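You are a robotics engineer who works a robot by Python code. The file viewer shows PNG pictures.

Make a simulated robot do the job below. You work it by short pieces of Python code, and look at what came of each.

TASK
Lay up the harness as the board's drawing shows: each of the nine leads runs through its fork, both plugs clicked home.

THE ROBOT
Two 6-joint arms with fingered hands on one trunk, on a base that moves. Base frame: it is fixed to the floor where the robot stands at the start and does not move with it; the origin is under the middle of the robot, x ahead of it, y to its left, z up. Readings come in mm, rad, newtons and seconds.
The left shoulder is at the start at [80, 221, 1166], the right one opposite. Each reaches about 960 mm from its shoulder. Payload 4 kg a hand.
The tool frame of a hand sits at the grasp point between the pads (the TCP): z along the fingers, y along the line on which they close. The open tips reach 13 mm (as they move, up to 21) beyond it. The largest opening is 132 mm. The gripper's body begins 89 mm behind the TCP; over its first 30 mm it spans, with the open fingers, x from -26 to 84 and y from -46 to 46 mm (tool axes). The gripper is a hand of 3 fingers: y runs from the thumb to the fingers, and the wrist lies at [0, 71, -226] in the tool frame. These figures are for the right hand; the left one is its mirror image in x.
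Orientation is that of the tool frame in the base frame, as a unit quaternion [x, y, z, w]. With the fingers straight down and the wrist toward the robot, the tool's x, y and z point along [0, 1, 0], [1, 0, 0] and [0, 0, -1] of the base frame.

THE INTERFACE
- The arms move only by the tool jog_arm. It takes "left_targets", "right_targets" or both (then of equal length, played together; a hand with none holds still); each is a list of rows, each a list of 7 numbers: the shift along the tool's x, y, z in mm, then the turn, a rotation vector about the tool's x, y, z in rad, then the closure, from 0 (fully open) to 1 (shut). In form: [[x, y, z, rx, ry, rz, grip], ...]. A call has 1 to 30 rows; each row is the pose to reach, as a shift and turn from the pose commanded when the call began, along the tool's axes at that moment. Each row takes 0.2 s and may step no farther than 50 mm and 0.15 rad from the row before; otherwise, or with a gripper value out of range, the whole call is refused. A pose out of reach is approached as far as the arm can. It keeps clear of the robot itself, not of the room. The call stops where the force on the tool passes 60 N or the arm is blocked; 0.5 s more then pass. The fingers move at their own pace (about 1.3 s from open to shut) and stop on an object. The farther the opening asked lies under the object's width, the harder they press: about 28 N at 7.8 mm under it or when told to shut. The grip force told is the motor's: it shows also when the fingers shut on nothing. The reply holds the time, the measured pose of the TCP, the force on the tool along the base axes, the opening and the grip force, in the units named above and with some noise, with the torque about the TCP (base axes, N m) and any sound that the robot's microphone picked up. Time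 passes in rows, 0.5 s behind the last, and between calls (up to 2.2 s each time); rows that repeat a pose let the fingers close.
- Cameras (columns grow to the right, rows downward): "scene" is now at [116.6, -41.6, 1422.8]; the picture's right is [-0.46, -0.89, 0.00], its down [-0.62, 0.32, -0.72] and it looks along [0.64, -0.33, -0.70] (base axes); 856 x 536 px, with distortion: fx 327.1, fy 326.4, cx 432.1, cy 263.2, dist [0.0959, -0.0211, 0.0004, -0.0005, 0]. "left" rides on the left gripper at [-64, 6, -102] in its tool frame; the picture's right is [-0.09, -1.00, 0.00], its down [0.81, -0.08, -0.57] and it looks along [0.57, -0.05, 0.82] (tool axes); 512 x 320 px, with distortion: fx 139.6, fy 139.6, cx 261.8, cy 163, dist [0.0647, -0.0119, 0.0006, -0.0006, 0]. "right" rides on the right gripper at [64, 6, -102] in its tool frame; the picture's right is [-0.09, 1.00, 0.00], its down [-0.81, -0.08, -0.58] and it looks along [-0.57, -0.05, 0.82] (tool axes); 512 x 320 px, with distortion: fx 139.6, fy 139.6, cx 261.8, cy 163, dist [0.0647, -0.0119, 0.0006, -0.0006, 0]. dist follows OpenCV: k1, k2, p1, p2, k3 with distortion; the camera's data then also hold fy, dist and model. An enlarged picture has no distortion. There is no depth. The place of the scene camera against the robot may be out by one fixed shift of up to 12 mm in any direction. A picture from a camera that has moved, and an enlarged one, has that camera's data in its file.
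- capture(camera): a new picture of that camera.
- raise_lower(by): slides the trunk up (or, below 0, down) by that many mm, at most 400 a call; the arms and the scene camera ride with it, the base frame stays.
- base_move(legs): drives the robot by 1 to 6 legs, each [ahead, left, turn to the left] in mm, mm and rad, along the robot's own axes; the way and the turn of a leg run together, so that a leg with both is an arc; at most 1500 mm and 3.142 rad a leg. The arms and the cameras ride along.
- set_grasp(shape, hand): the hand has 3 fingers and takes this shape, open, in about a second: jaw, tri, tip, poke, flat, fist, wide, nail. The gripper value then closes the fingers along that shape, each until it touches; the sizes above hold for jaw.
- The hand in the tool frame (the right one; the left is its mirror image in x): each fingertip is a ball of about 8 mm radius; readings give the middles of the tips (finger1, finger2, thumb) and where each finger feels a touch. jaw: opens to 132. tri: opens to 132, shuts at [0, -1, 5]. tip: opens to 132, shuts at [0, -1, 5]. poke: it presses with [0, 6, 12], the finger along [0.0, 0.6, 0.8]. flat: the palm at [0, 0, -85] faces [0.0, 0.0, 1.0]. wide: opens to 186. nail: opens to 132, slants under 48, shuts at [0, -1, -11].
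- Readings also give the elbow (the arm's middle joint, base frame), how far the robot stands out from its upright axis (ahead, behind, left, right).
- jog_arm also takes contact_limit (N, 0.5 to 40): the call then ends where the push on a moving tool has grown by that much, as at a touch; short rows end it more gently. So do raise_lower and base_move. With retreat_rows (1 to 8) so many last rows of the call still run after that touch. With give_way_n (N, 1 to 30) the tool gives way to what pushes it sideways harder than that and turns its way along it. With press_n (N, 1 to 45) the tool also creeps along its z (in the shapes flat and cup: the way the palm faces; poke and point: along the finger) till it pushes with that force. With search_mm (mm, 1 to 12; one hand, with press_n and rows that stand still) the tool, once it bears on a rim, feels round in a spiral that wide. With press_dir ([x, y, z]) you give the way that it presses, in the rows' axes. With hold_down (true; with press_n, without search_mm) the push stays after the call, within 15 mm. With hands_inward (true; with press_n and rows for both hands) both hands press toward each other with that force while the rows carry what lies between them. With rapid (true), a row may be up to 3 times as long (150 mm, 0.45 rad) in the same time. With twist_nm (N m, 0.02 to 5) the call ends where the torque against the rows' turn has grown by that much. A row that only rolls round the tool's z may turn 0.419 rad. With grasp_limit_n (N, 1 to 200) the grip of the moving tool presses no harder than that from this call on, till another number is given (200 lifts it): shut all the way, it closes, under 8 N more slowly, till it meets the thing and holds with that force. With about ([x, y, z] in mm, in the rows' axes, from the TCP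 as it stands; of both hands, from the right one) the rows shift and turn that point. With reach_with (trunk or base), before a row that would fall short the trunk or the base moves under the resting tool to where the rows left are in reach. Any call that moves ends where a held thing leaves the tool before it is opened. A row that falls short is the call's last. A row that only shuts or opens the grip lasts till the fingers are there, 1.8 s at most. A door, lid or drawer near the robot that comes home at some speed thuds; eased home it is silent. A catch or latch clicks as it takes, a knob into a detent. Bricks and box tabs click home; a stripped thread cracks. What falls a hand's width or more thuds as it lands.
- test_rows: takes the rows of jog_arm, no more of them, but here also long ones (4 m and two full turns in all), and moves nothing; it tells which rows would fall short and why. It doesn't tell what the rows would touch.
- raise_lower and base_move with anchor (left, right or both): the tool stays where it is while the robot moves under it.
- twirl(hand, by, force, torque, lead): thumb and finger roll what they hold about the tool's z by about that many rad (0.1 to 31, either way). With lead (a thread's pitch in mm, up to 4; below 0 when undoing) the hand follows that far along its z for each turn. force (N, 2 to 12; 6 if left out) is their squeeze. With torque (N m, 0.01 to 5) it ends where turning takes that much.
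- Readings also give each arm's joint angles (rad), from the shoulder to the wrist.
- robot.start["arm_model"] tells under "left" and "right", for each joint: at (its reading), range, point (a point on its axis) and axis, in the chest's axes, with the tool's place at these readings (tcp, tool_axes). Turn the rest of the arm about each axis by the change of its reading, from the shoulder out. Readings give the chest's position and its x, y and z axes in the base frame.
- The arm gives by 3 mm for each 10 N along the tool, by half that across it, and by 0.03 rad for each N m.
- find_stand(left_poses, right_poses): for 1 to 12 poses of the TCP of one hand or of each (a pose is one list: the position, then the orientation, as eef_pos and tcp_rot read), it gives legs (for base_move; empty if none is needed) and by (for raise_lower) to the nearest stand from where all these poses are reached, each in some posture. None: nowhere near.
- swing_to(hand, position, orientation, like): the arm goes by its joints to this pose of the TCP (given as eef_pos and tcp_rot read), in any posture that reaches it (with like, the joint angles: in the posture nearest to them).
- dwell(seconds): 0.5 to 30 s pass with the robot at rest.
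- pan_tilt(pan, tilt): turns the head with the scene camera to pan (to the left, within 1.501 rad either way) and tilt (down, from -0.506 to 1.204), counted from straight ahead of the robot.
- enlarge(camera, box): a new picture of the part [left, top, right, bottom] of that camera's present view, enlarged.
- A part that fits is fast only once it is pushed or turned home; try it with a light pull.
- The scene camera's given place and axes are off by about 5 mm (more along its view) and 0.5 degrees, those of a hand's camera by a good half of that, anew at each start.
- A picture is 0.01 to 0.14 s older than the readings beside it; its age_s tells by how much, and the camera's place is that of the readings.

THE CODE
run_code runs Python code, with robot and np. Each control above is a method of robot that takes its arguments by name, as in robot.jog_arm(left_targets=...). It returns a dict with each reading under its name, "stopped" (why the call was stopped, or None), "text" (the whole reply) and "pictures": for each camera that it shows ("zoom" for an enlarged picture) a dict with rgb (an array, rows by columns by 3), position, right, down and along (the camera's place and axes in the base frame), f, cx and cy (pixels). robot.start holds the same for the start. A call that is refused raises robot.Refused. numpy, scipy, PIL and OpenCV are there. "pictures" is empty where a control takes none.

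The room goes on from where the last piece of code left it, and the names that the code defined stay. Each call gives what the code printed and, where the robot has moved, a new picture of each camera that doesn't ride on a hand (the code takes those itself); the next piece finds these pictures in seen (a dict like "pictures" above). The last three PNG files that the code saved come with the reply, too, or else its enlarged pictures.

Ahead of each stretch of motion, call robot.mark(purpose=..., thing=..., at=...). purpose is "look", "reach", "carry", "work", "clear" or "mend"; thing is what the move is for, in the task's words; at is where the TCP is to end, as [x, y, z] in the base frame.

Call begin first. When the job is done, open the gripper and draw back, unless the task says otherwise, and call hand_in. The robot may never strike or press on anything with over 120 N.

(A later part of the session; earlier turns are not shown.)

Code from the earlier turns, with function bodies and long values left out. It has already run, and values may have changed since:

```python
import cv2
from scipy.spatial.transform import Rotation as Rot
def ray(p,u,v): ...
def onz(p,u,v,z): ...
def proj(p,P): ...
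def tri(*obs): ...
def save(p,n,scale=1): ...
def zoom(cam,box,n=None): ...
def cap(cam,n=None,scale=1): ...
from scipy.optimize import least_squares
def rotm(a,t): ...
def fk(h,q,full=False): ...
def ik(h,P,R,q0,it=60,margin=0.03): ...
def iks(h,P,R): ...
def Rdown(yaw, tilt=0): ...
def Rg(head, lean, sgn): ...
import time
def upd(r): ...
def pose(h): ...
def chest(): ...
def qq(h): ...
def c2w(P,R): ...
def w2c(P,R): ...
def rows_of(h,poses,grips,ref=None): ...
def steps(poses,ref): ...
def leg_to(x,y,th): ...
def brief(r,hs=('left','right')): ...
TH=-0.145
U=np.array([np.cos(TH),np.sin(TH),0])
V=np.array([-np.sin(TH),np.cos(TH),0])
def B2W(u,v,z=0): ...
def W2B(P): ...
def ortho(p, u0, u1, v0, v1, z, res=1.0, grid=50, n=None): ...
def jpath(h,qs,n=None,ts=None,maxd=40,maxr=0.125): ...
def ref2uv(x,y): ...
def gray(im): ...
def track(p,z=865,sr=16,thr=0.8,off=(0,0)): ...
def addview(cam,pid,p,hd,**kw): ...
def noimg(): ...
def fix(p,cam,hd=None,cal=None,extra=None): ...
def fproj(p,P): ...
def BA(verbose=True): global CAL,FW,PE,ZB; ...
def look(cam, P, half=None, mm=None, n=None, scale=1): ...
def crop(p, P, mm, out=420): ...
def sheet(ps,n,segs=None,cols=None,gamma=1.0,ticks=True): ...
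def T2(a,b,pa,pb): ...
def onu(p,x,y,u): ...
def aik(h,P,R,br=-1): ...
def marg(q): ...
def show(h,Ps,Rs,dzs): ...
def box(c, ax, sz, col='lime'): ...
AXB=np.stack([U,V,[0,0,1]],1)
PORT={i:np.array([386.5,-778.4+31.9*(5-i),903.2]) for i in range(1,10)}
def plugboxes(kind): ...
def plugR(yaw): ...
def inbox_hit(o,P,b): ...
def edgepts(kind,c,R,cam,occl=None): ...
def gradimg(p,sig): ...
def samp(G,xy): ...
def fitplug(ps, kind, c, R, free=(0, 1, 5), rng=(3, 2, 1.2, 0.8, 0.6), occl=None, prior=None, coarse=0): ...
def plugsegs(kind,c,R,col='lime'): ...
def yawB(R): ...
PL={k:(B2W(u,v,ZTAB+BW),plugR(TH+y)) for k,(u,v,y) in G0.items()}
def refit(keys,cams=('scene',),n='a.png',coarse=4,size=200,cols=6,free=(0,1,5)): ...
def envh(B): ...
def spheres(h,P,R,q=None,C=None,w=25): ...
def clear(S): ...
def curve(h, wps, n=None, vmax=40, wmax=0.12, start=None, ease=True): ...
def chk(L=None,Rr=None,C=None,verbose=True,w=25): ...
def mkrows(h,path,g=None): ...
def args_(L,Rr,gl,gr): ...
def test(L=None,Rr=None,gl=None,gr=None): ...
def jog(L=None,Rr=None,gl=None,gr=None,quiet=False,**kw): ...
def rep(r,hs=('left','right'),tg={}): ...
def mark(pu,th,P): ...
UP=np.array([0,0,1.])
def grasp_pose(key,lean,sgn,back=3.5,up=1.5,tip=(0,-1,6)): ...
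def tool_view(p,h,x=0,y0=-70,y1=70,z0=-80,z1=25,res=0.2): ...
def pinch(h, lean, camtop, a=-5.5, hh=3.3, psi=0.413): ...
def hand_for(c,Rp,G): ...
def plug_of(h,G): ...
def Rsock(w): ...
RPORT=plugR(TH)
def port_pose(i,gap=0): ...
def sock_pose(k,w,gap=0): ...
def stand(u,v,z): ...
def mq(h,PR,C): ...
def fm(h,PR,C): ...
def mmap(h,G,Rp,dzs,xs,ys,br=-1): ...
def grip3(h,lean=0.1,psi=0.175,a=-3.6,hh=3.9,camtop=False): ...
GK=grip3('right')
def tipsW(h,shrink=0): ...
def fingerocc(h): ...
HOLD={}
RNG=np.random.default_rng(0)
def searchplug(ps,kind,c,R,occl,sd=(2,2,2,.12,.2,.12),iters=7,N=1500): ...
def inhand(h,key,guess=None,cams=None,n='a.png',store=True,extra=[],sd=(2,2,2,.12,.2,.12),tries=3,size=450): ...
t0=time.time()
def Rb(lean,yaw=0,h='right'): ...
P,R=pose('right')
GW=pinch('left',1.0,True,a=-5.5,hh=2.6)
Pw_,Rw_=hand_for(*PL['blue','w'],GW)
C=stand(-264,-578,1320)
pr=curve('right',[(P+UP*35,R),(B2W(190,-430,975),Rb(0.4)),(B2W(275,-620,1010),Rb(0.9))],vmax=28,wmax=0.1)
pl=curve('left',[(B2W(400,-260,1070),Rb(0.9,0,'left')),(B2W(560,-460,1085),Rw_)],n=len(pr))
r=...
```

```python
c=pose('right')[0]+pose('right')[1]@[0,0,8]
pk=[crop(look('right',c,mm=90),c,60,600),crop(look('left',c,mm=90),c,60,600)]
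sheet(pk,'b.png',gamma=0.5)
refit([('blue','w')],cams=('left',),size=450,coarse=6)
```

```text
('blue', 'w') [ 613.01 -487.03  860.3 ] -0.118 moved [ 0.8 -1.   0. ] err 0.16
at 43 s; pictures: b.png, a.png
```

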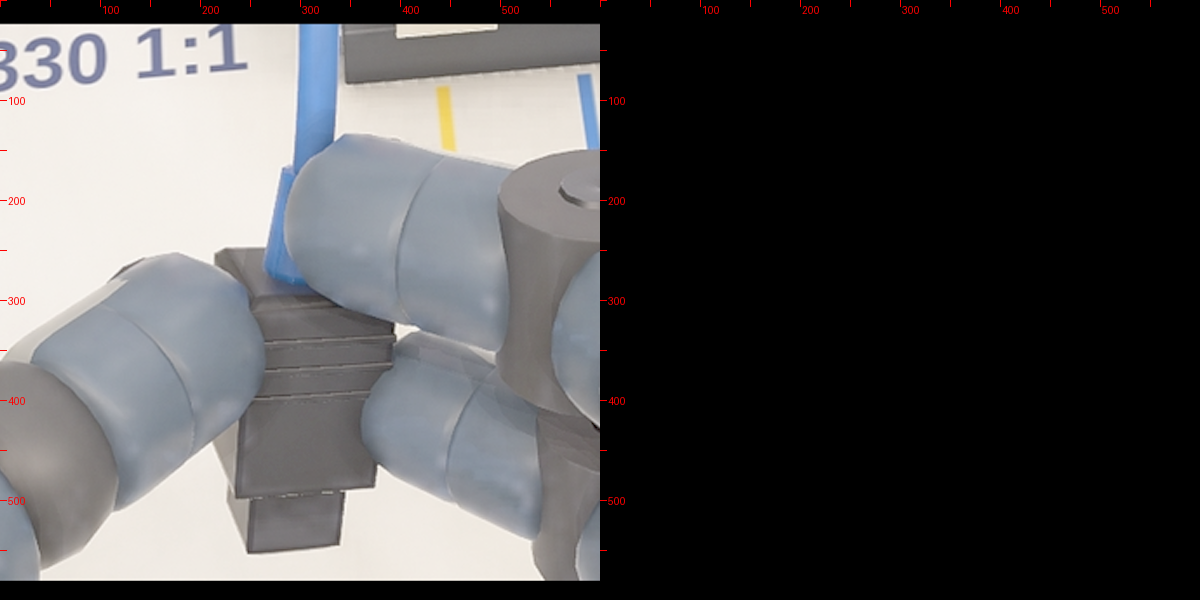

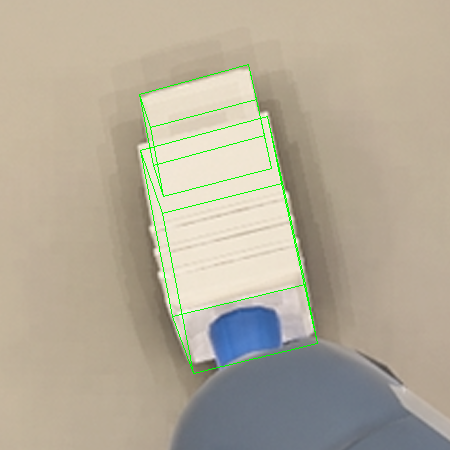

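```python
def pinch(h,lean,camtop=True,a=-5.0,hh=2.0):
    sx=1 if h=='right' else -1;sgn=-sx if camtop else sx
    R=Rg(0,lean,sgn);fx=-12. if R[2,0]>0 else 12.
    T=np.array([0,-12.8,2.7]);F=np.array([fx,13.3,5.2])
    R=R@rotm([0,0,1],np.sign(fx)*np.arctan2(12,26.1))
    d=R@(F-T);d/=np.linalg.norm(d);t=np.array([0,np.sign(d[1]),0.]);R=Rot.from_rotvec(np.cross(d,t)).as_matrix()@R
    mid=T+(F-T)*0.523
    return np.array([a,0,hh])-R@mid,R,fx
GW=pinch('left',1.0)
for w,ty,fy in((29,-24,22.4),(21,-19.8,18.3),(8,-12.8,13.3)): print(w,[(GW[0]+GW[1]@np.array(t)).round(1) for t in([0,ty,4 if w>10 else 2.7],[12,fy,5.1],[-12,fy,5.1])])
Pw_,Rw_=hand_for(*PL['blue','w'],GW)
pl=curve('left',[(Pw_+UP*30-U*6,Rw_),(Pw_+UP*8,Rw_)],vmax=16);chk(pl)
r=jog(pl,gl=np.linspace(0.79,0.835,len(pl)));print(r['left_fingertips'])
refit([('blue','w')],cams=('left',),size=500,coarse=2)
c,Rp=PL['blue','w'];print([(Rp.T@(t-c)).round(1) for t,_ in tipsW('left')])
```

```text
29 [array([ -5.7, -25.1,  -3.1]), array([-3.6, 22. ,  5.6]), array([ 8.9, 12. , 23.5])]
21 [array([ -5. , -21.3,  -1.5]), array([-4.3, 18.3,  4. ]), array([ 8.2,  8.3, 21.9])]
8 [array([ -5. , -15.1,   2. ]), array([-5.1, 13.7,  2.1]), array([ 7.4,  3.8, 19.9])]
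left 6 rows; joint margin 0.53@5 jump 0.10 clear tips -12@5 fingers 1 body 25 cam 85 arm 101 q_end [-0.1   0.73  0.    0.83  0.67 -1.    0.65]
arm-arm 117@5
t 45.1 stopped None ['right_touch: [[10.6, 6.3, 10.6], [-10.6, 9.0, 3.6], [-1.6, -4.7, 3.9]]', "left joints allow a turn about the tool's z of: [4.363, -1.396]"]
  left [ 607.3 -491.   874.7] F(uvz) [ 0.2 -0.2 -0.1] w 22.5 g 0.1 miss [-0.1 -0.9 -2.1] 0.005
[[-11.2, 18.5, 4.6], [12.3, 18.1, 5.4], [0.1, -19.5, 4.2]]
('blue', 'w') [ 613.69 -488.45  860.3 ] -0.103 moved [ 0.7 -1.4  0. ] err 0.15
[array([ 6.7,  9.1, 27.6]), array([-4.7, 18.8,  9.5]), array([ -6. , -20.4,   4.4])]
at 45 s; pictures: scene, a.png
```

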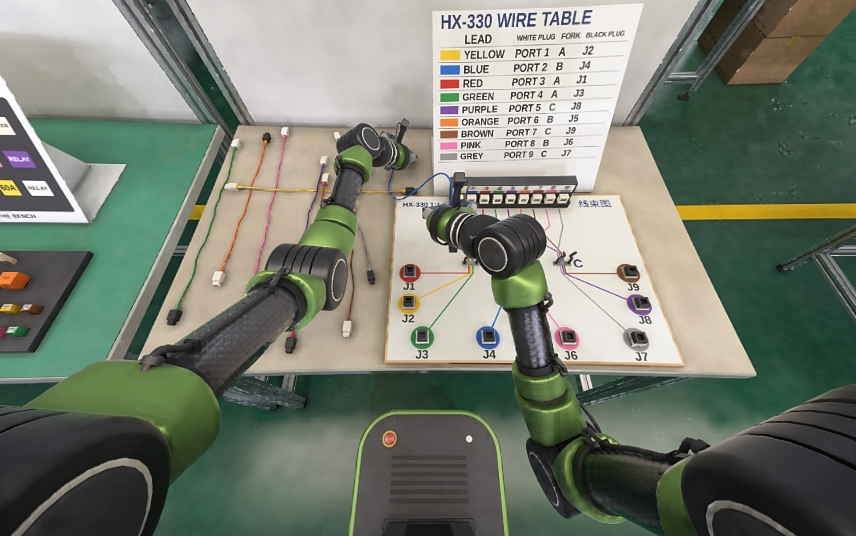

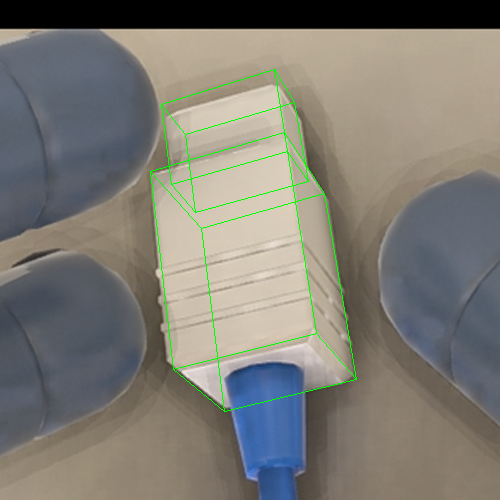

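```python
P,R=pose('left')
r=jog([(P-UP*1.0*i,R) for i in range(1,8)],contact_limit=1.5)
P,R=pose('left');print([(Rp.T@(t-c)).round(1) for t,_ in tipsW('left')])
r=jog([(P-UP*0.3,R),(P-UP*1.2,R),(P-UP*1.8,R),(P-UP*1.8,R)],gl=[0.89,0.94,0.97,0.97]);print(r['left_fingertips'])
c2,R2,_=inhand('left',('blue','w'),PL['blue','w'],cams=('left',),sd=(1.5,1.5,1.5,.1,.1,.1),size=600)
```

```text
t 47.3 stopped stopped in row 7 (left hand): the force on the tool changed by as much as was asked; the commanded pose now lies on the row's line, as far along as the tool got ['left_touch: [-, -, [4.5, -21.2, 13.8]]', 'right_touch: [[10.5, 4.9, 10.1], [-11.1, 9.2, 3.8], [-0.7, -4.9, 3.6]]', "left joints allow a turn about the tool's z of: [4.363, -1.396]", "stopped in row 7 (left hand): the force on the tool changed by as much as was asked; the commanded pose now lies on the row's line, as far along as the tool got"]
  left [ 607.4 -491.5  869.5] F(uvz) [ 0.  -0.2  0.4] w 22.5 g 0.1 miss [ 0.1 -0.5  1.8] 0.003
[array([ 6.8,  8.6, 22.4]), array([-4.5, 18.3,  4.3]), array([ -5.9, -20.9,  -0.8])]
t 48.9 stopped None ['left_touch: [-, [8.9, 11.3, 3.4], [0.6, -2.2, 0.8]]', 'right_touch: [[10.8, 5.8, 10.7], [-10.6, 8.8, 4.3], [0.0, -4.9, 4.1]]', "left joints allow a turn about the tool's z of: [4.363, -1.396]"]
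  left [ 606.8 -490.9  869.2] F(uvz) [-0.6  0.5 -0.1] w 11.0 g 26.9 miss [-0.6  0.5  1.5] 0.0
[[-12.2, -1.9, -0.7], [11.3, 15.1, 5.0], [0.6, -6.8, 0.8]]
in hand ('blue', 'w') [ 615.8 -487.5  859.2] d(plug axes) [ 2.   1.2 -1.1] rot [-0.036, -0.018, -0.08] score 0.13 err 0.03 tips [[-2.0, -12.2, 18.4], [-8.5, 13.6, 5.5], [-8.5, -11.1, 6.2]]
at 49 s; pictures: scene, a.png
```

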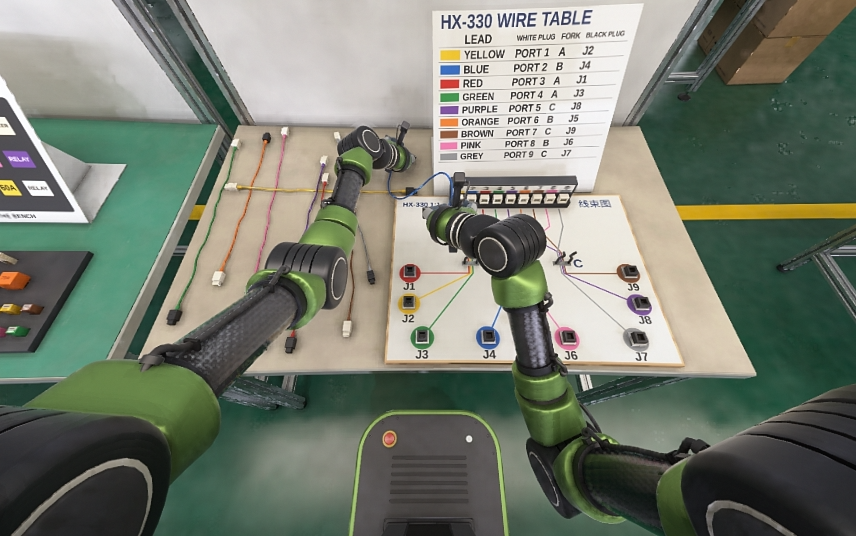

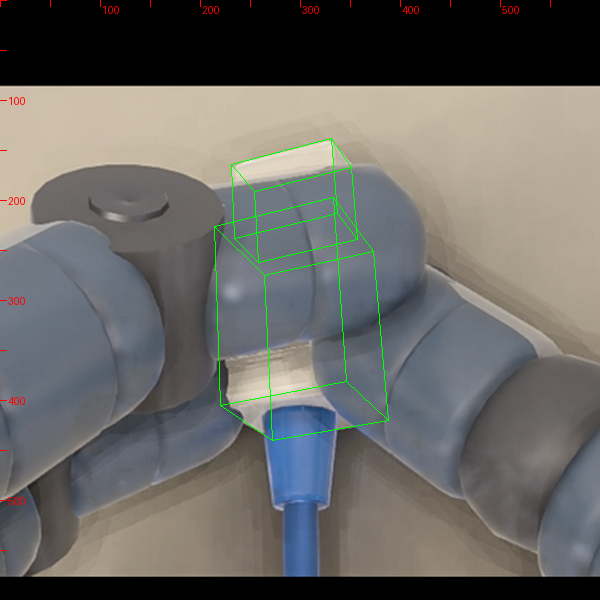

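```python
I3=np.eye(3)
for ln in(0.6,1.0,1.47):
    print('lean',ln);mmap('right',(np.zeros(3),Rg(0,ln,-1)),I3,(-260,-340),(380,440,500,560),[-500,-400,-300,-200,-100,0])
for z in(1320,1400):
  for st in((-430,-600),(-400,-560),(-450,-560)):
    C=stand(*st,z);print(z,st,fm('left',hand_for(*port_pose(2),GW),C),fm('right',hand_for(*sock_pose('J4',-U),GK),C))
```

```text
lean 0.6
dz -260  y= [-500, -400, -300, -200, -100, 0]
  x 380     .     .     .     .     .     .
  x 440     .     .     .     .     .  0.03
  x 500     .     .     .  0.01  0.09  0.19
  x 560     .     .     .  0.07  0.16  0.27
dz -340  y= [-500, -400, -300, -200, -100, 0]
  x 380     .     .     .     .     .     .
  x 440     .     .     .  0.02  0.02  0.13
  x 500     .     .  0.04  0.18  0.18  0.27
  x 560     .  0.00  0.11  0.24  0.36  0.44
lean 1.0
dz -260  y= [-500, -400, -300, -200, -100, 0]
  x 380     .     .     .     .     .     .
  x 440     .  0.01     .     .     .     .
  x 500  0.01  0.10  0.10     .     .  0.10
  x 560  0.10  0.19  0.24  0.15  0.15  0.25
dz -340  y= [-500, -400, -300, -200, -100, 0]
  x 380     .     .  0.03     .     .  0.03
  x 440     .  0.07  0.12  0.01  0.02  0.12
  x 500  0.06  0.18  0.23  0.14  0.14  0.23
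  x 560  0.17  0.28  0.37  0.28  0.28  0.37
lean 1.47
dz -260  y= [-500, -400, -300, -200, -100, 0]
  x 380     .  0.06  0.04     .     .  0.04
  x 440  0.12  0.23  0.11  0.00  0.00  0.11
  x 500  0.24  0.37  0.20  0.11  0.11  0.20
  x 560  0.35  0.49  0.32  0.24  0.24  0.33
dz -340  y= [-500, -400, -300, -200, -100, 0]
  x 380     .  0.04  0.21  0.16  0.00  0.26
  x 440  0.11  0.23  0.31  0.22  0.22  0.16
  x 500  0.24  0.39  0.40  0.31  0.31  0.18
  x 560  0.36  0.51  0.51  0.43  0.43  0.24
1320 (-430, -600) 0.77 [-0.5, 0.7, 1.1, 0.3, -0.9, 1.2] 0.29 [-0.3, -0.5, 2.1, 1.1, -0.4, 0.3]
1320 (-400, -560) 0.78 [-0.5, 0.6, 1.1, 0.2, -0.9, 1.3] 0.40 [-0.1, -0.7, 2.2, 1.3, -0.6, 0.1]
1320 (-450, -560) 0.51 [-0.5, 0.8, 0.8, 0.3, -0.8, 1.3] 0.47 [-0.1, -0.5, 2.1, 1.2, -0.7, 0.2]
1400 (-430, -600) 0.49 [-0.5, 0.7, 0.8, 0.4, -0.7, 1.1] 0.24 [-0.3, -0.5, 1.9, 1.6, -0.4, -0.2]
1400 (-400, -560) 0.54 [-0.5, 0.6, 0.8, 0.3, -0.7, 1.3] 0.44 [-0.1, -0.6, 1.9, 1.6, -0.6, -0.3]
1400 (-450, -560) -9.00 0.47 [-0.1, -0.5, 1.8, 1.5, -0.6, -0.2]
at 49 s; pictures: none, as the robot has not moved
```

```python
P,R=pose('left');RJ=hand_for(*sock_pose('J4',-U),GK)[1];RP=hand_for(*port_pose(2),GW)[1]
pl=curve('left',[(P+UP*35-U*5,R),(B2W(520,-515,975),RP),(B2W(455,-615,1030),RP)],vmax=25)
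pr=curve('right',[(B2W(216,-885,1055),RJ)],n=len(pl))
if chk(pl,pr):
    mark('carry','the blue lead',hand_for(*port_pose(2),GW)[0])
    r=jog(pl,pr)
    if not r['stopped']:
        T=B2W(-430,-570);r=upd(robot.base_move(legs=[leg_to(T[0],T[1],TH)]));rep(r);print(W2B([*r['robot x, y, heading'][:2],0]),r['robot x, y, heading'])
print(r['left_fingertips'],r['right_fingertips'])
cw=pose('left')[0];ck=pose('right')[0]
sheet([crop(look('left',cw,mm=90),cw,70,450),crop(look('right',ck,mm=90),ck,70,450)],'b.png',gamma=0.7)
cap('right','a.png',1.7);
```

```text
left 12 rows; joint margin 0.57@0 jump 0.16 clear tips -6@0 fingers 7 body 30 cam 90 arm 72 q_end [-0.43  0.48  0.    1.73  0.25 -1.4   1.36]
right 12 rows; joint margin 0.06@6 jump 0.15 clear tips 113@7 fingers 103 body 153 cam 188 arm 156 q_end [ 0.72 -0.33  0.    2.41  1.33 -1.53  0.47]
arm-arm 132@0
t 52.8 stopped None ['left_touch: [-, [9.3, 8.6, 4.1], [1.7, -4.3, 3.6]]', 'right_touch: [[10.7, 5.7, 11.7], [-10.0, 9.5, 4.3], [-0.6, -5.6, 4.0]]', "left joints allow a turn about the tool's z of: [4.712, -1.396]", "right joints allow a turn about the tool's z of: [0.698, -0.873]"]
  left [ 456.3 -615.7 1030.6] F(uvz) [-0.3 -0.2 -0.2] w 8.0 g 15.9 miss [ 1.3 -0.7  0.6] 0.005
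  right [ 216.8 -883.3 1054.2] F(uvz) [-0.4 -0.1  0.7] w 10.8 g 15.1 miss [ 0.8  1.7 -0.8] 0.005
t 55.2 stopped None ['left_touch: [-, [9.2, 8.1, 5.3], [2.4, -5.0, 2.4]]', 'right_touch: [[10.9, 6.0, 10.2], [-10.3, 9.2, 4.2], [-1.4, -4.8, 4.0]]']
  left [ 291.6 -602.5 1030.3] F(uvz) [-0.1 -0.8 -0.3] w 7.2 g 12.1
  right [  52.7 -872.7 1054.8] F(uvz) [ 0.5  0.2 -0.1] w 10.8 g 14.8
[-426.08 -568.2     0.  ] [-74.9, -411.7, -0.145]
[[-11.6, 0.4, 1.4], [11.7, 13.7, 4.2], [-0.3, -11.1, 2.5]] [[11.6, 9.2, 2.9], [-12.1, 13.8, 6.9], [0.8, -10.6, 2.0]]
at 55 s; pictures: scene, b.png, a.png
```

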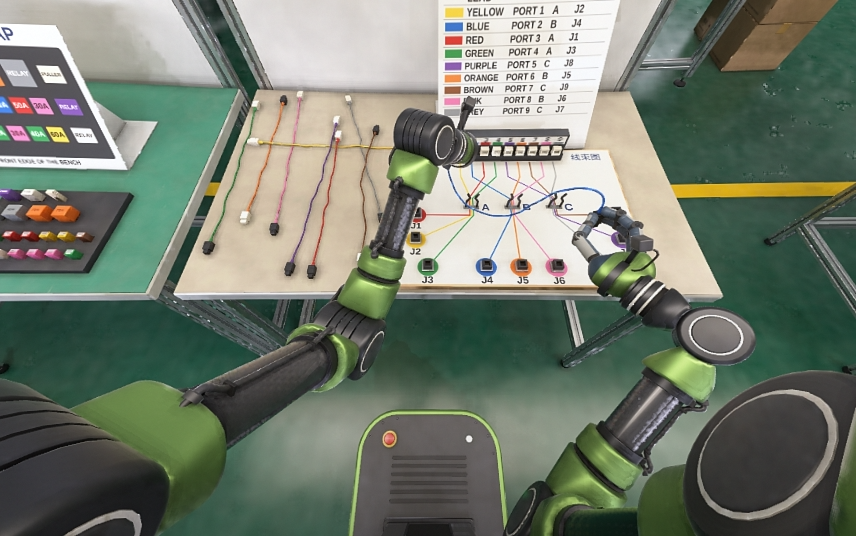

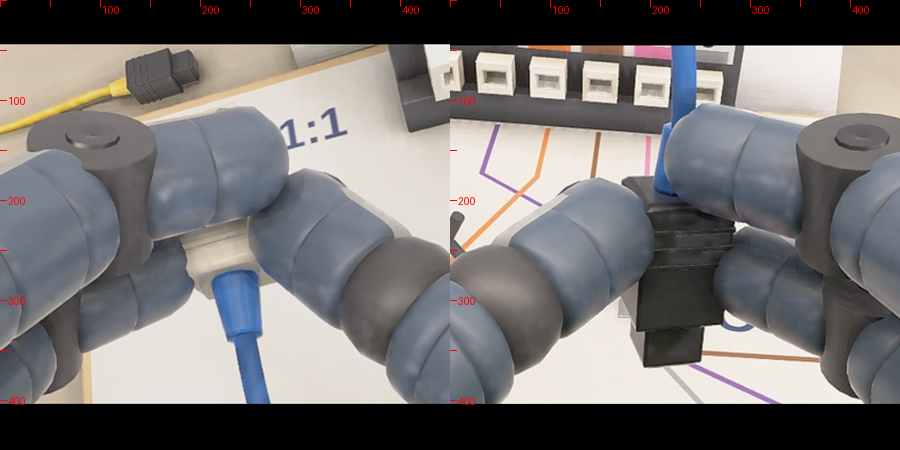

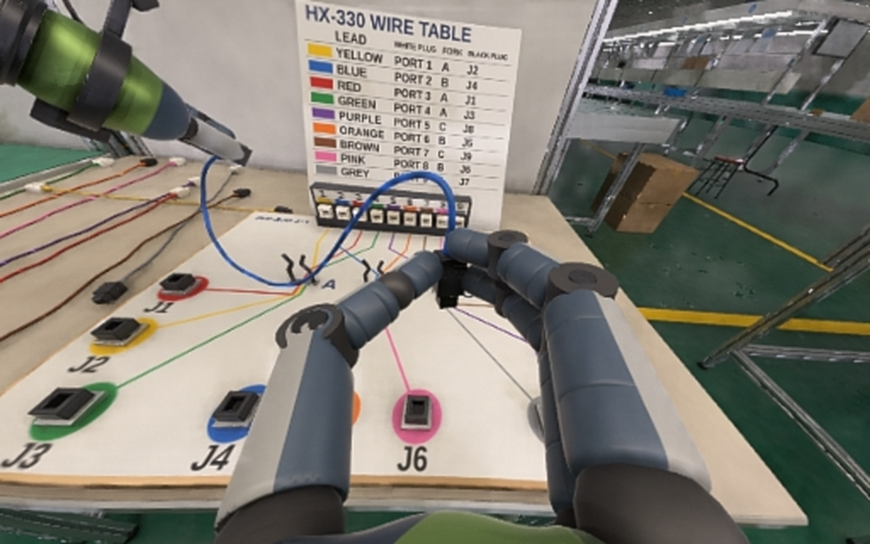

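```python
cw=pose('left')[0]
pw=[crop(look('right',cw,mm=90),cw,90,600),crop(look('left',cw,mm=90),cw,70,600)]
cg,Rgs=plug_of('left',GW)
sheet(pw,'a.png',gamma=0.8);sheet(pw,'b.png',plugsegs('w',cg,Rgs),gamma=0.8)
```

```text
at 55 s; pictures: a.png, b.png
```

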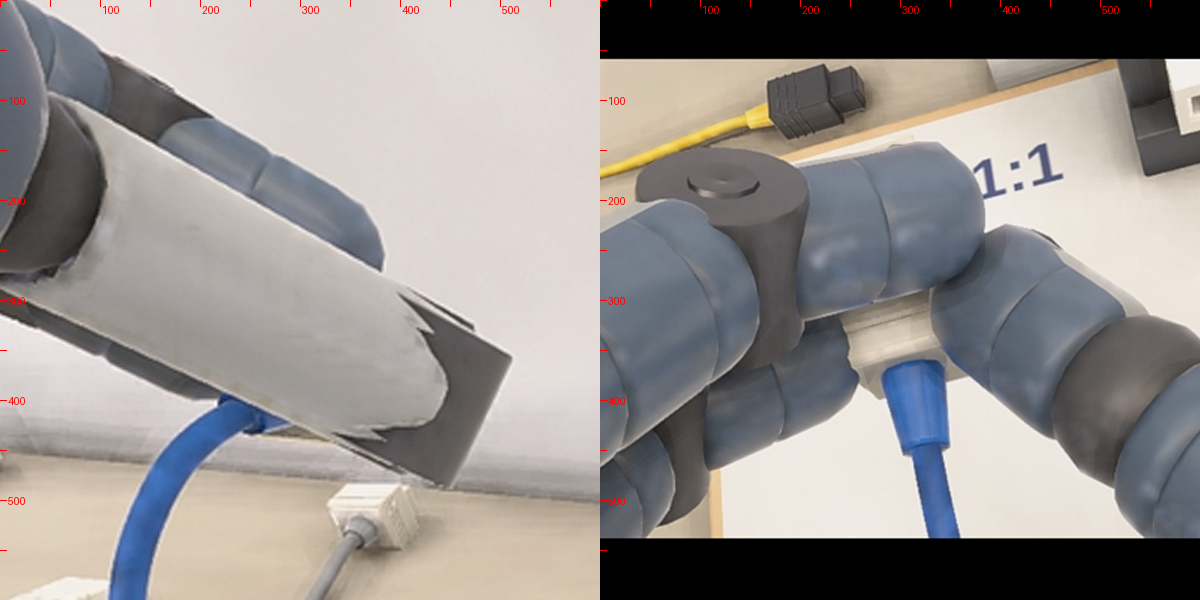

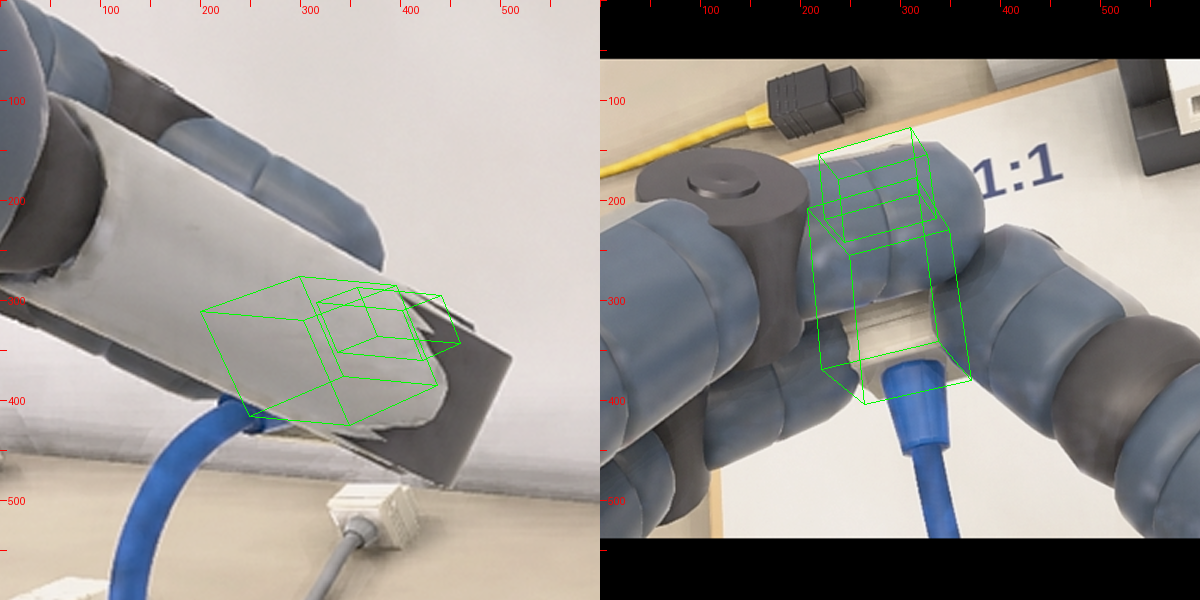

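```python
Pp,RP=hand_for(*port_pose(2,gap=10+12),GW)
pl=curve('left',[(B2W(325,-665,960),RP),(Pp+UP*2,RP)],vmax=22)
pr=curve('right',[(B2W(30,-925,1058),RJ)],n=len(pl))
if chk(pl,pr):
    r=jog(pl,gl=1.0,grasp_limit_n=22) if False else jog(pl,pr,gl=1.0,grasp_limit_n=22)
print(r['left_fingertips'],r['right_fingertips'])
cw=pose('left')[0]
pw=[crop(look('right',cw,mm=110),cw,110,600),crop(look('left',cw,mm=110),cw+U*12,90,600)]
sheet(pw,'a.png',gamma=0.8)
cap('right','b.png',1.7);
```

```text
left 8 rows; joint margin 0.65@0 jump 0.09 clear tips 22@7 fingers 35 body 24 cam 118 arm 134 q_end [-0.51  0.62  0.    1.13  0.23 -0.94  1.32]
right 8 rows; joint margin 0.15@0 jump 0.03 clear tips 152@0 fingers 169 body 1026 cam 1089 arm 886 q_end [ 0.92 -0.26  0.    2.37  1.43 -1.71  0.46]
arm-arm 212@2
t 57.8 stopped None ['left_touch: [-, [8.9, 9.0, 5.1], [1.5, -4.2, 2.9]]', 'right_touch: [[10.3, 6.1, 11.5], [-10.1, 8.5, 3.9], [-0.6, -5.0, 4.3]]', "left joints allow a turn about the tool's z of: [2.094, -0.873]", "right joints allow a turn about the tool's z of: [1.047, -1.047]"]
  left [ 348.  -687.3  913.9] F(uvz) [ 0.2 -0.2  0. ] w 6.2 g 21.9 miss [-0.2 -0.9  0.2] 0.008
  right [  30.3 -924.  1056.7] F(uvz) [ 0.3  0.1 -0.6] w 10.8 g 14.8 miss [ 0.3  1.  -1.3] 0.001
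[[-12.1, -2.1, -0.2], [11.7, 13.7, 4.2], [-0.3, -10.2, 3.1]] [[11.6, 9.2, 2.9], [-12.1, 13.8, 6.9], [0.8, -10.6, 2.0]]
at 58 s; pictures: scene, a.png, b.png
```

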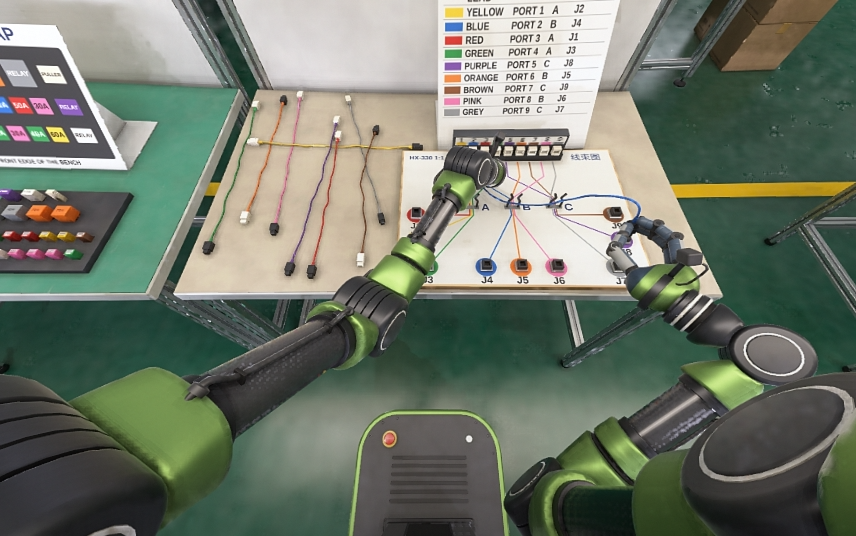

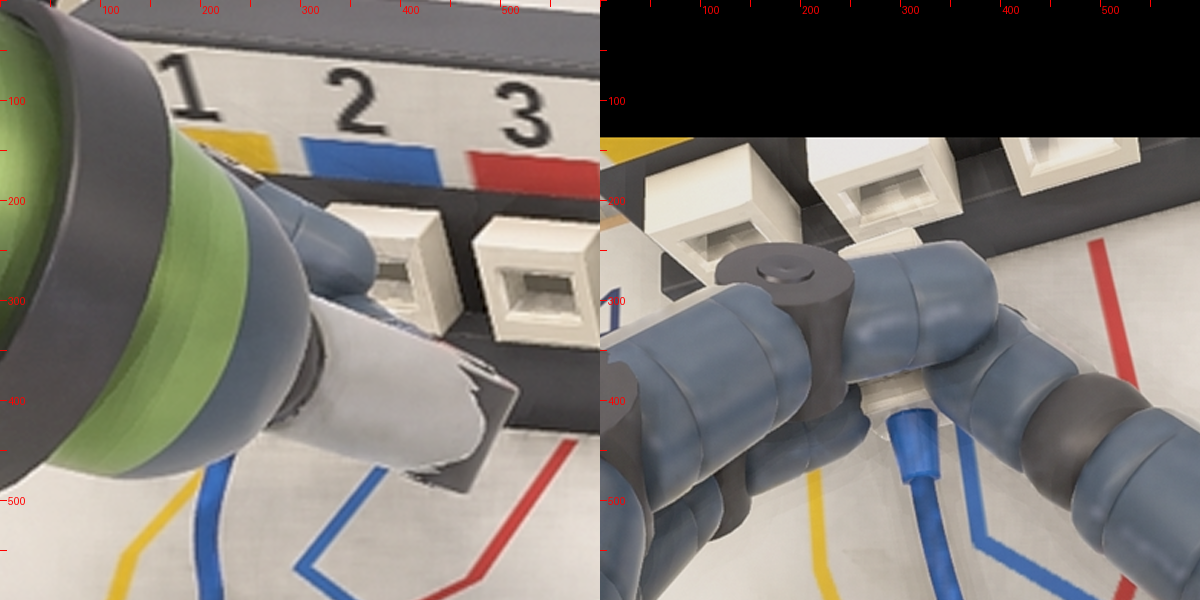

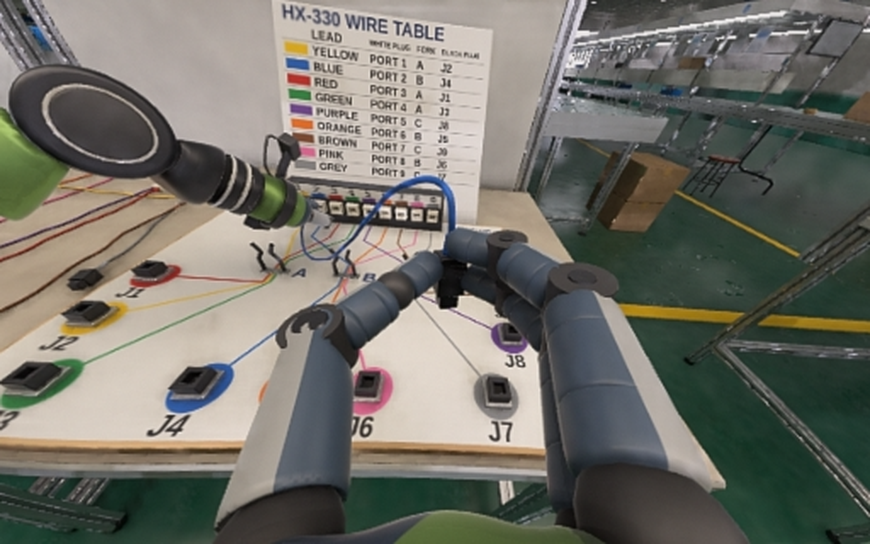

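```python
cg,Rgs=plug_of('left',GW)
zl=look('left',cg+U*8,mm=130)
pz=crop(zl,cg+U*10,76,1000);sheet([pz],'a.png',gamma=1.6)
def portsegs(i,col='cyan'):
    c=B2W(*PORT[i]);return box(c,AXB,[(0,12),(-10.5,10.5),(-10.5,10.5)],col)+box(c,AXB,[(0,0),(-7.8,7.8),(-4.8,4.8)],col)
sheet([pz],'b.png',plugsegs('w',cg,Rgs)+portsegs(2)+portsegs(1),gamma=1.6)
```

```text
at 58 s; pictures: a.png, b.png
```

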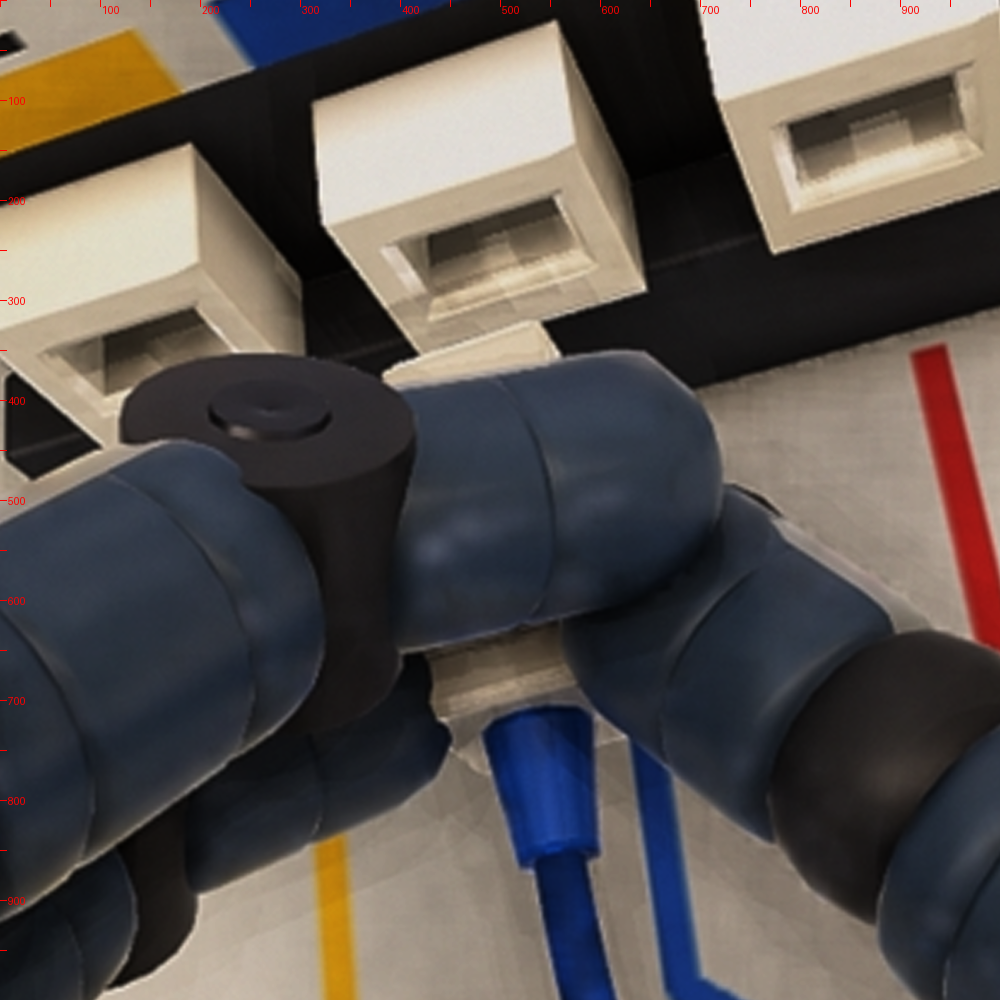

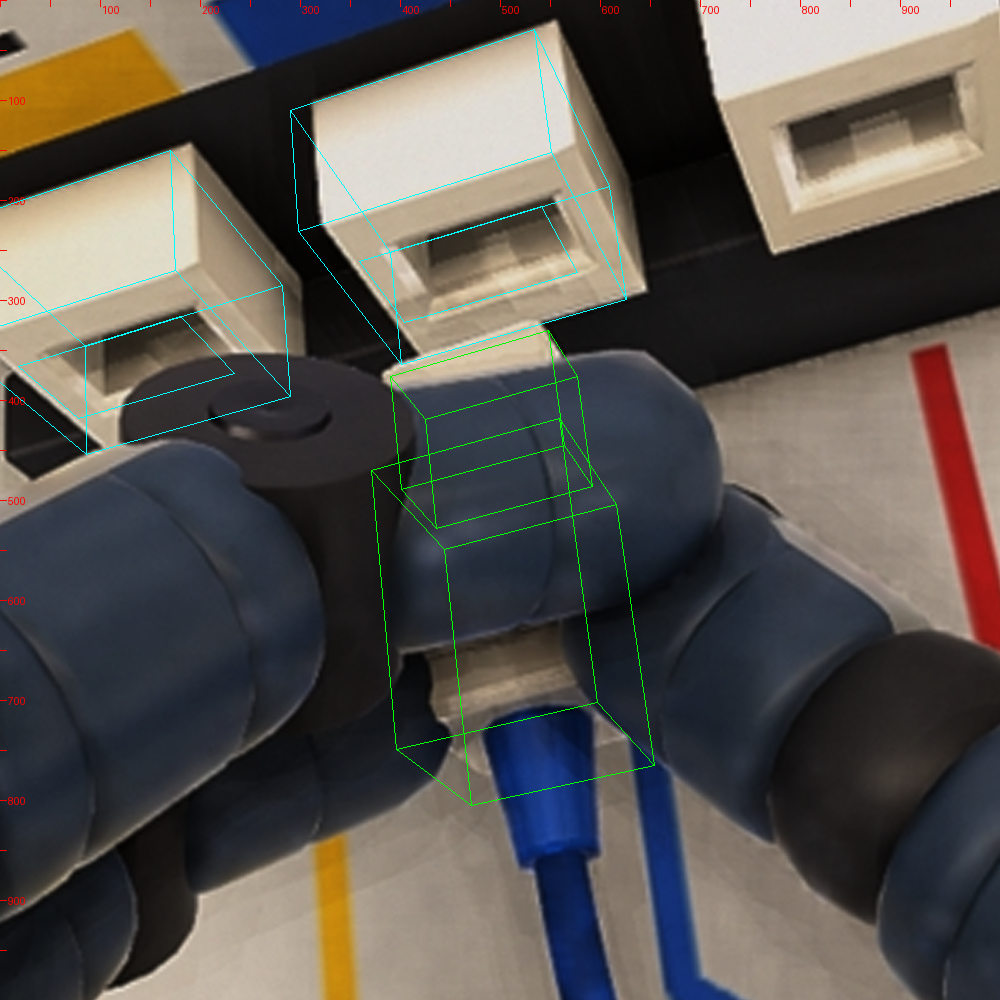

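```python
old=_[0]
def same_view(p,ref,pz):
    # resample p as if it had pz's intrinsics (same camera, own pose)
    k=pz['f']/p['f'];M=np.array([[k,0,pz['cx']-k*p['cx']],[0,k,pz['cy']-k*p['cy']]])
    q=dict(p);q['rgb']=cv2.warpAffine(p['rgb'],M,pz['rgb'].shape[1::-1],flags=cv2.INTER_CUBIC);q.update(f=pz['f'],cx=pz['cx'],cy=pz['cy']);return q
po=same_view(old,None,pz)
def sub(p,x0,y0,x1,y1,k=1):
    q=dict(p);q['rgb']=cv2.resize(p['rgb'][y0:y1,x0:x1],None,fx=k,fy=k,interpolation=cv2.INTER_CUBIC);q.update(f=p['f']*k,cx=(p['cx']-x0+.5)*k-.5,cy=(p['cy']-y0+.5)*k-.5);return q
pa,pb=sub(po,330,280,680,900,1.6),sub(pz,330,280,680,900,1.6)
sheet([pa,pb],'a.png',gamma=1.3)
```

```text
at 58 s; pictures: a.png
```

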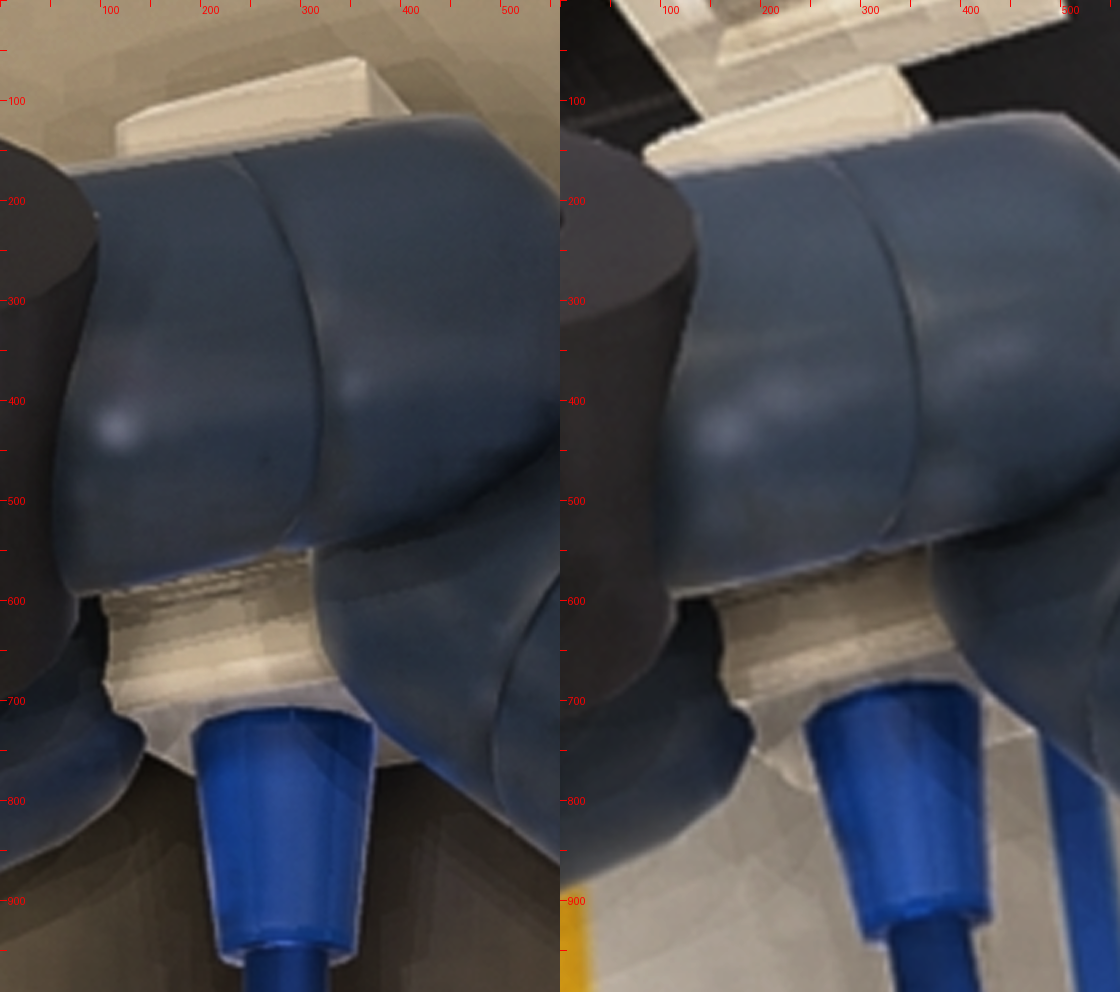

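```python
zc=859.3
o_pts=[((117,121),3.3),((362,58),3.3),((284,735),0),((289,958),0),((130,699),7.0),((335,673),7.0)]
n_pts=[(88,151),(334,66),(333,712),(368,927),(185,704),(392,657)]
Wd=np.array([onz(pa,*xy,zc+h_) for xy,h_ in o_pts]);print([W2B(w).round(1) for w in Wd])
tip=(Wd[0]+Wd[1])/2;ax=tip-Wd[3];ax[2]=0;ax/=np.linalg.norm(ax);print('yaw',np.arctan2(ax[1],ax[0])-TH)
Ro=plugR(np.arctan2(ax[1],ax[0]));co=Wd[2]+ax*11;M=(Wd-co)@Ro;print(M)
def pnp(p,M,xy,c,R,sd=(3,3,2,.1,.15,.15),px=0.15):
    k=p['f']/((c-p['position'])@p['along']);sd=np.array(sd)
    def res(x): return np.r_[((fproj(p,c+R@x[:3]+M@(R@Rot.from_rotvec(x[3:]).as_matrix()).T)-xy)/k/px).ravel(),x/sd]
    so=least_squares(res,np.zeros(6));cov=np.linalg.inv(so.jac.T@so.jac)
    print('pnp d',so.x.round(3).tolist(),'sd',np.sqrt(np.diag(cov)).round(3).tolist(),'res',(so.fun[:-6]*px).round(2))
    return c+R@so.x[:3],R@Rot.from_rotvec(so.x[3:]).as_matrix()
cn,Rn=pnp(pb,M,np.array(n_pts,float),cg,Rgs)
print('nose',W2B(cn+Rn@[20,0,0]),[(Rn.T@(t-cn)).round(1) for t,_r in tipsW('left')])
# the port as this camera sees it
c=B2W(*PORT[2]);Mp=np.array([[0,10.5,10.5],[0,-10.5,10.5],[0,-10.5,-10.5],[12,10.5,10.5],[12,-10.5,10.5],[0,-21.4,-10.5],[0,-21.4,10.5],[0,21.4,10.5],[12,21.4,10.5],[0,21.4,-10.5]])
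cp,Rp_=pnp(pz,Mp,np.array([(322,226),(574,146),(647,290),(313,102),(557,21),(775,254),(718,102),(199,265),(192,143),(308,390)],float)[:9].tolist()+[fproj(pz,c+AXB@Mp[9]+V*-1.8)[0]],c,AXB,sd=(3,3,3,.005,.005,.005))
print(W2B(cp))
```

```text
[array([ 637.5, -484.7,  862.6]), array([ 635.5, -497.3,  862.6]), array([ 604.8, -484.7,  859.3]), array([ 594.5, -482.5,  859.3]), array([ 605.8, -480.1,  866.3]), array([ 603.7, -489.4,  866.3])]
yaw -0.19933873745396927
[[ 21.07   6.49   3.3 ]
 [ 21.57  -6.25   3.3 ]
 [-11.    -0.     0.  ]
 [-21.48   0.12   0.  ]
 [-10.91   4.7    7.  ]
 [-11.19  -4.8    7.  ]]
pnp d [4.297, 1.345, -5.633, 0.022, -0.026, 0.04] sd [0.394, 0.246, 0.762, 0.017, 0.013, 0.005] res [ 0.22 -0.15 -0.29 -0.06  0.01  0.38 -0.04  0.24  0.23 -0.21 -0.13 -0.21]
nose [ 377.63 -681.42  900.48] [array([ -3.6, -11.4,  22.8]), array([-9.2, 13.1,  8.5]), array([ -8.7, -13.6,   9.2])]
pnp d [0.109, -1.947, -0.1, -0.0, -0.005, 0.001] sd [0.241, 0.096, 0.289, 0.003, 0.004, 0.003] res [-0.01 -0.08  0.18 -0.09  0.15  0.15 -0.08  0.11  0.05  0.   -0.16  0.15 -0.13 -0.11 -0.11 -0.06 -0.02  0.05  0.16 -0.09]
[ 386.61 -684.65  903.1 ]
at 58 s; pictures: none, as the robot has not moved
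```

```python
P,R=pose('left');HOLD['left']=(Rn.T@(P-cn),Rn.T@R)
def at_port(h,cp,depth):  # hand pose for the nose tip 'depth' mm inside the face at cp
    return hand_for(cp+U*(depth-21),RPORT,HOLD[h])
mark('work','white plug of the blue lead into port 2',at_port('left',cp,10)[0])
pl=curve('left',[at_port('left',cp,-3)],vmax=4,wmax=0.03)
pl+=[at_port('left',cp,d) for d in np.arange(-2,11.5,1.0)]
r=jog(pl,contact_limit=4)
c,Rp=plug_of('left',HOLD['left']);print('depth',(c+Rp@[21,0,0]-cp)@U,W2B(c),r['left_fingertips'])
pz2=crop(look('left',c+U*8,mm=130),c+U*10,76,700);sheet([pz2],'a.png',gamma=1.4)
```

```text
t 60.9 stopped stopped in row 12 (left hand): the force on the tool changed by as much as was asked; the commanded pose now lies on the row's line, as far along as the tool got ['left_touch: [-, [9.3, 8.5, 5.1], [1.6, -4.2, 3.3]]', 'right_touch: [[10.2, 5.6, 11.2], [-10.6, 9.3, 4.2], [-2.0, -4.3, 4.8]]', "left joints allow a turn about the tool's z of: [2.094, -0.873]", "stopped in row 12 (left hand): the force on the tool changed by as much as was asked; the commanded pose now lies on the row's line, as far along as the tool got"]
  left [ 359.5 -688.4  917.3] F(uvz) [-1.6 -0.   0.4] w 6.3 g 22.1 miss [-7.7  0.6 -0.3] 0.007
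depth 3.1947957361127917 [ 368.8  -684.    902.79] [[-12.1, -2.1, -0.2], [11.7, 13.7, 4.2], [-0.3, -10.2, 3.1]]
at 61 s; pictures: scene, a.png
```

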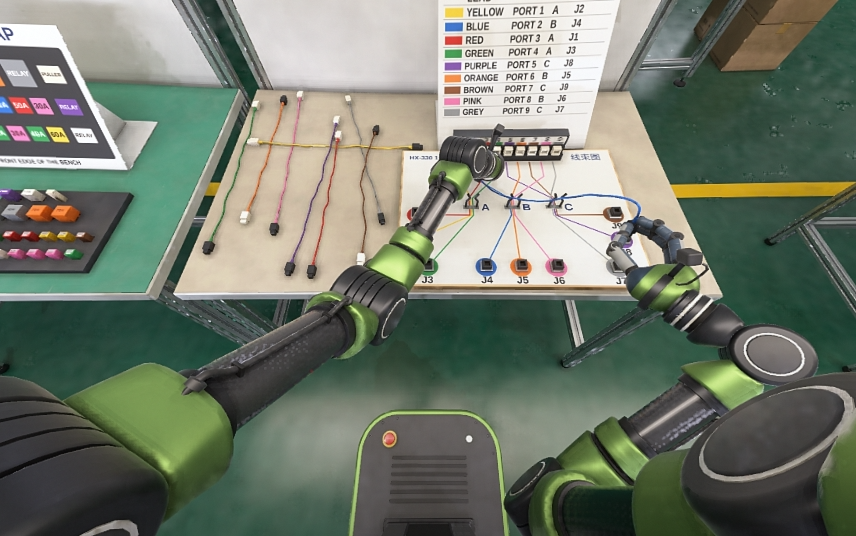

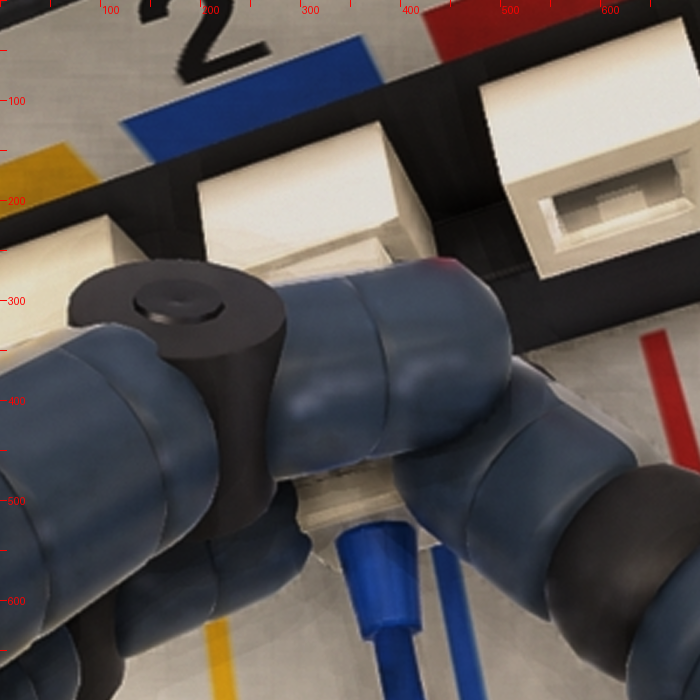

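```python
zl2=look('left',c+U*8,mm=130);pz=crop(zl2,c+U*10,76,1000);pc=sub(pz,250,130,700,950,1.25);sheet([pc],'a.png',gamma=1.6)
```

```text
at 61 s; pictures: a.png
```

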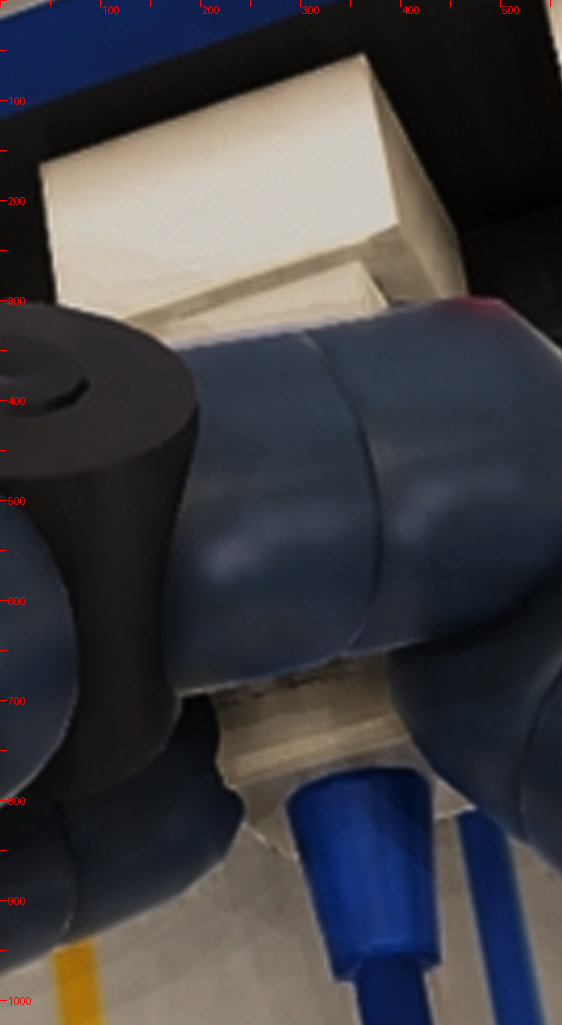

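```python
a=W2B(onz(pc,399,224,913.6));print('port corner',a, W2B(onz(pc,364,54,913.6)),W2B(onz(pc,42,165,913.6)))
for du in(0,0.7):
    b=onu(pc,362,262,a[0]-du);print(b,'offset of nose centre from hole (v,z):',b[1]+6.3-(a[1]+10.5),b[2]-3.5-903.1)
```

```text
port corner [ 385.93 -694.06  913.6 ] [ 397.87 -694.01  913.6 ] [ 397.82 -673.25  913.6 ]
[ 385.93 -691.03  911.07] offset of nose centre from hole (v,z): -1.1722228903936411 4.474385036080889
[ 385.23 -691.25  912.14] offset of nose centre from hole (v,z): -1.3873997616364022 5.540340937610722
at 61 s; pictures: none, as the robot has not moved
```

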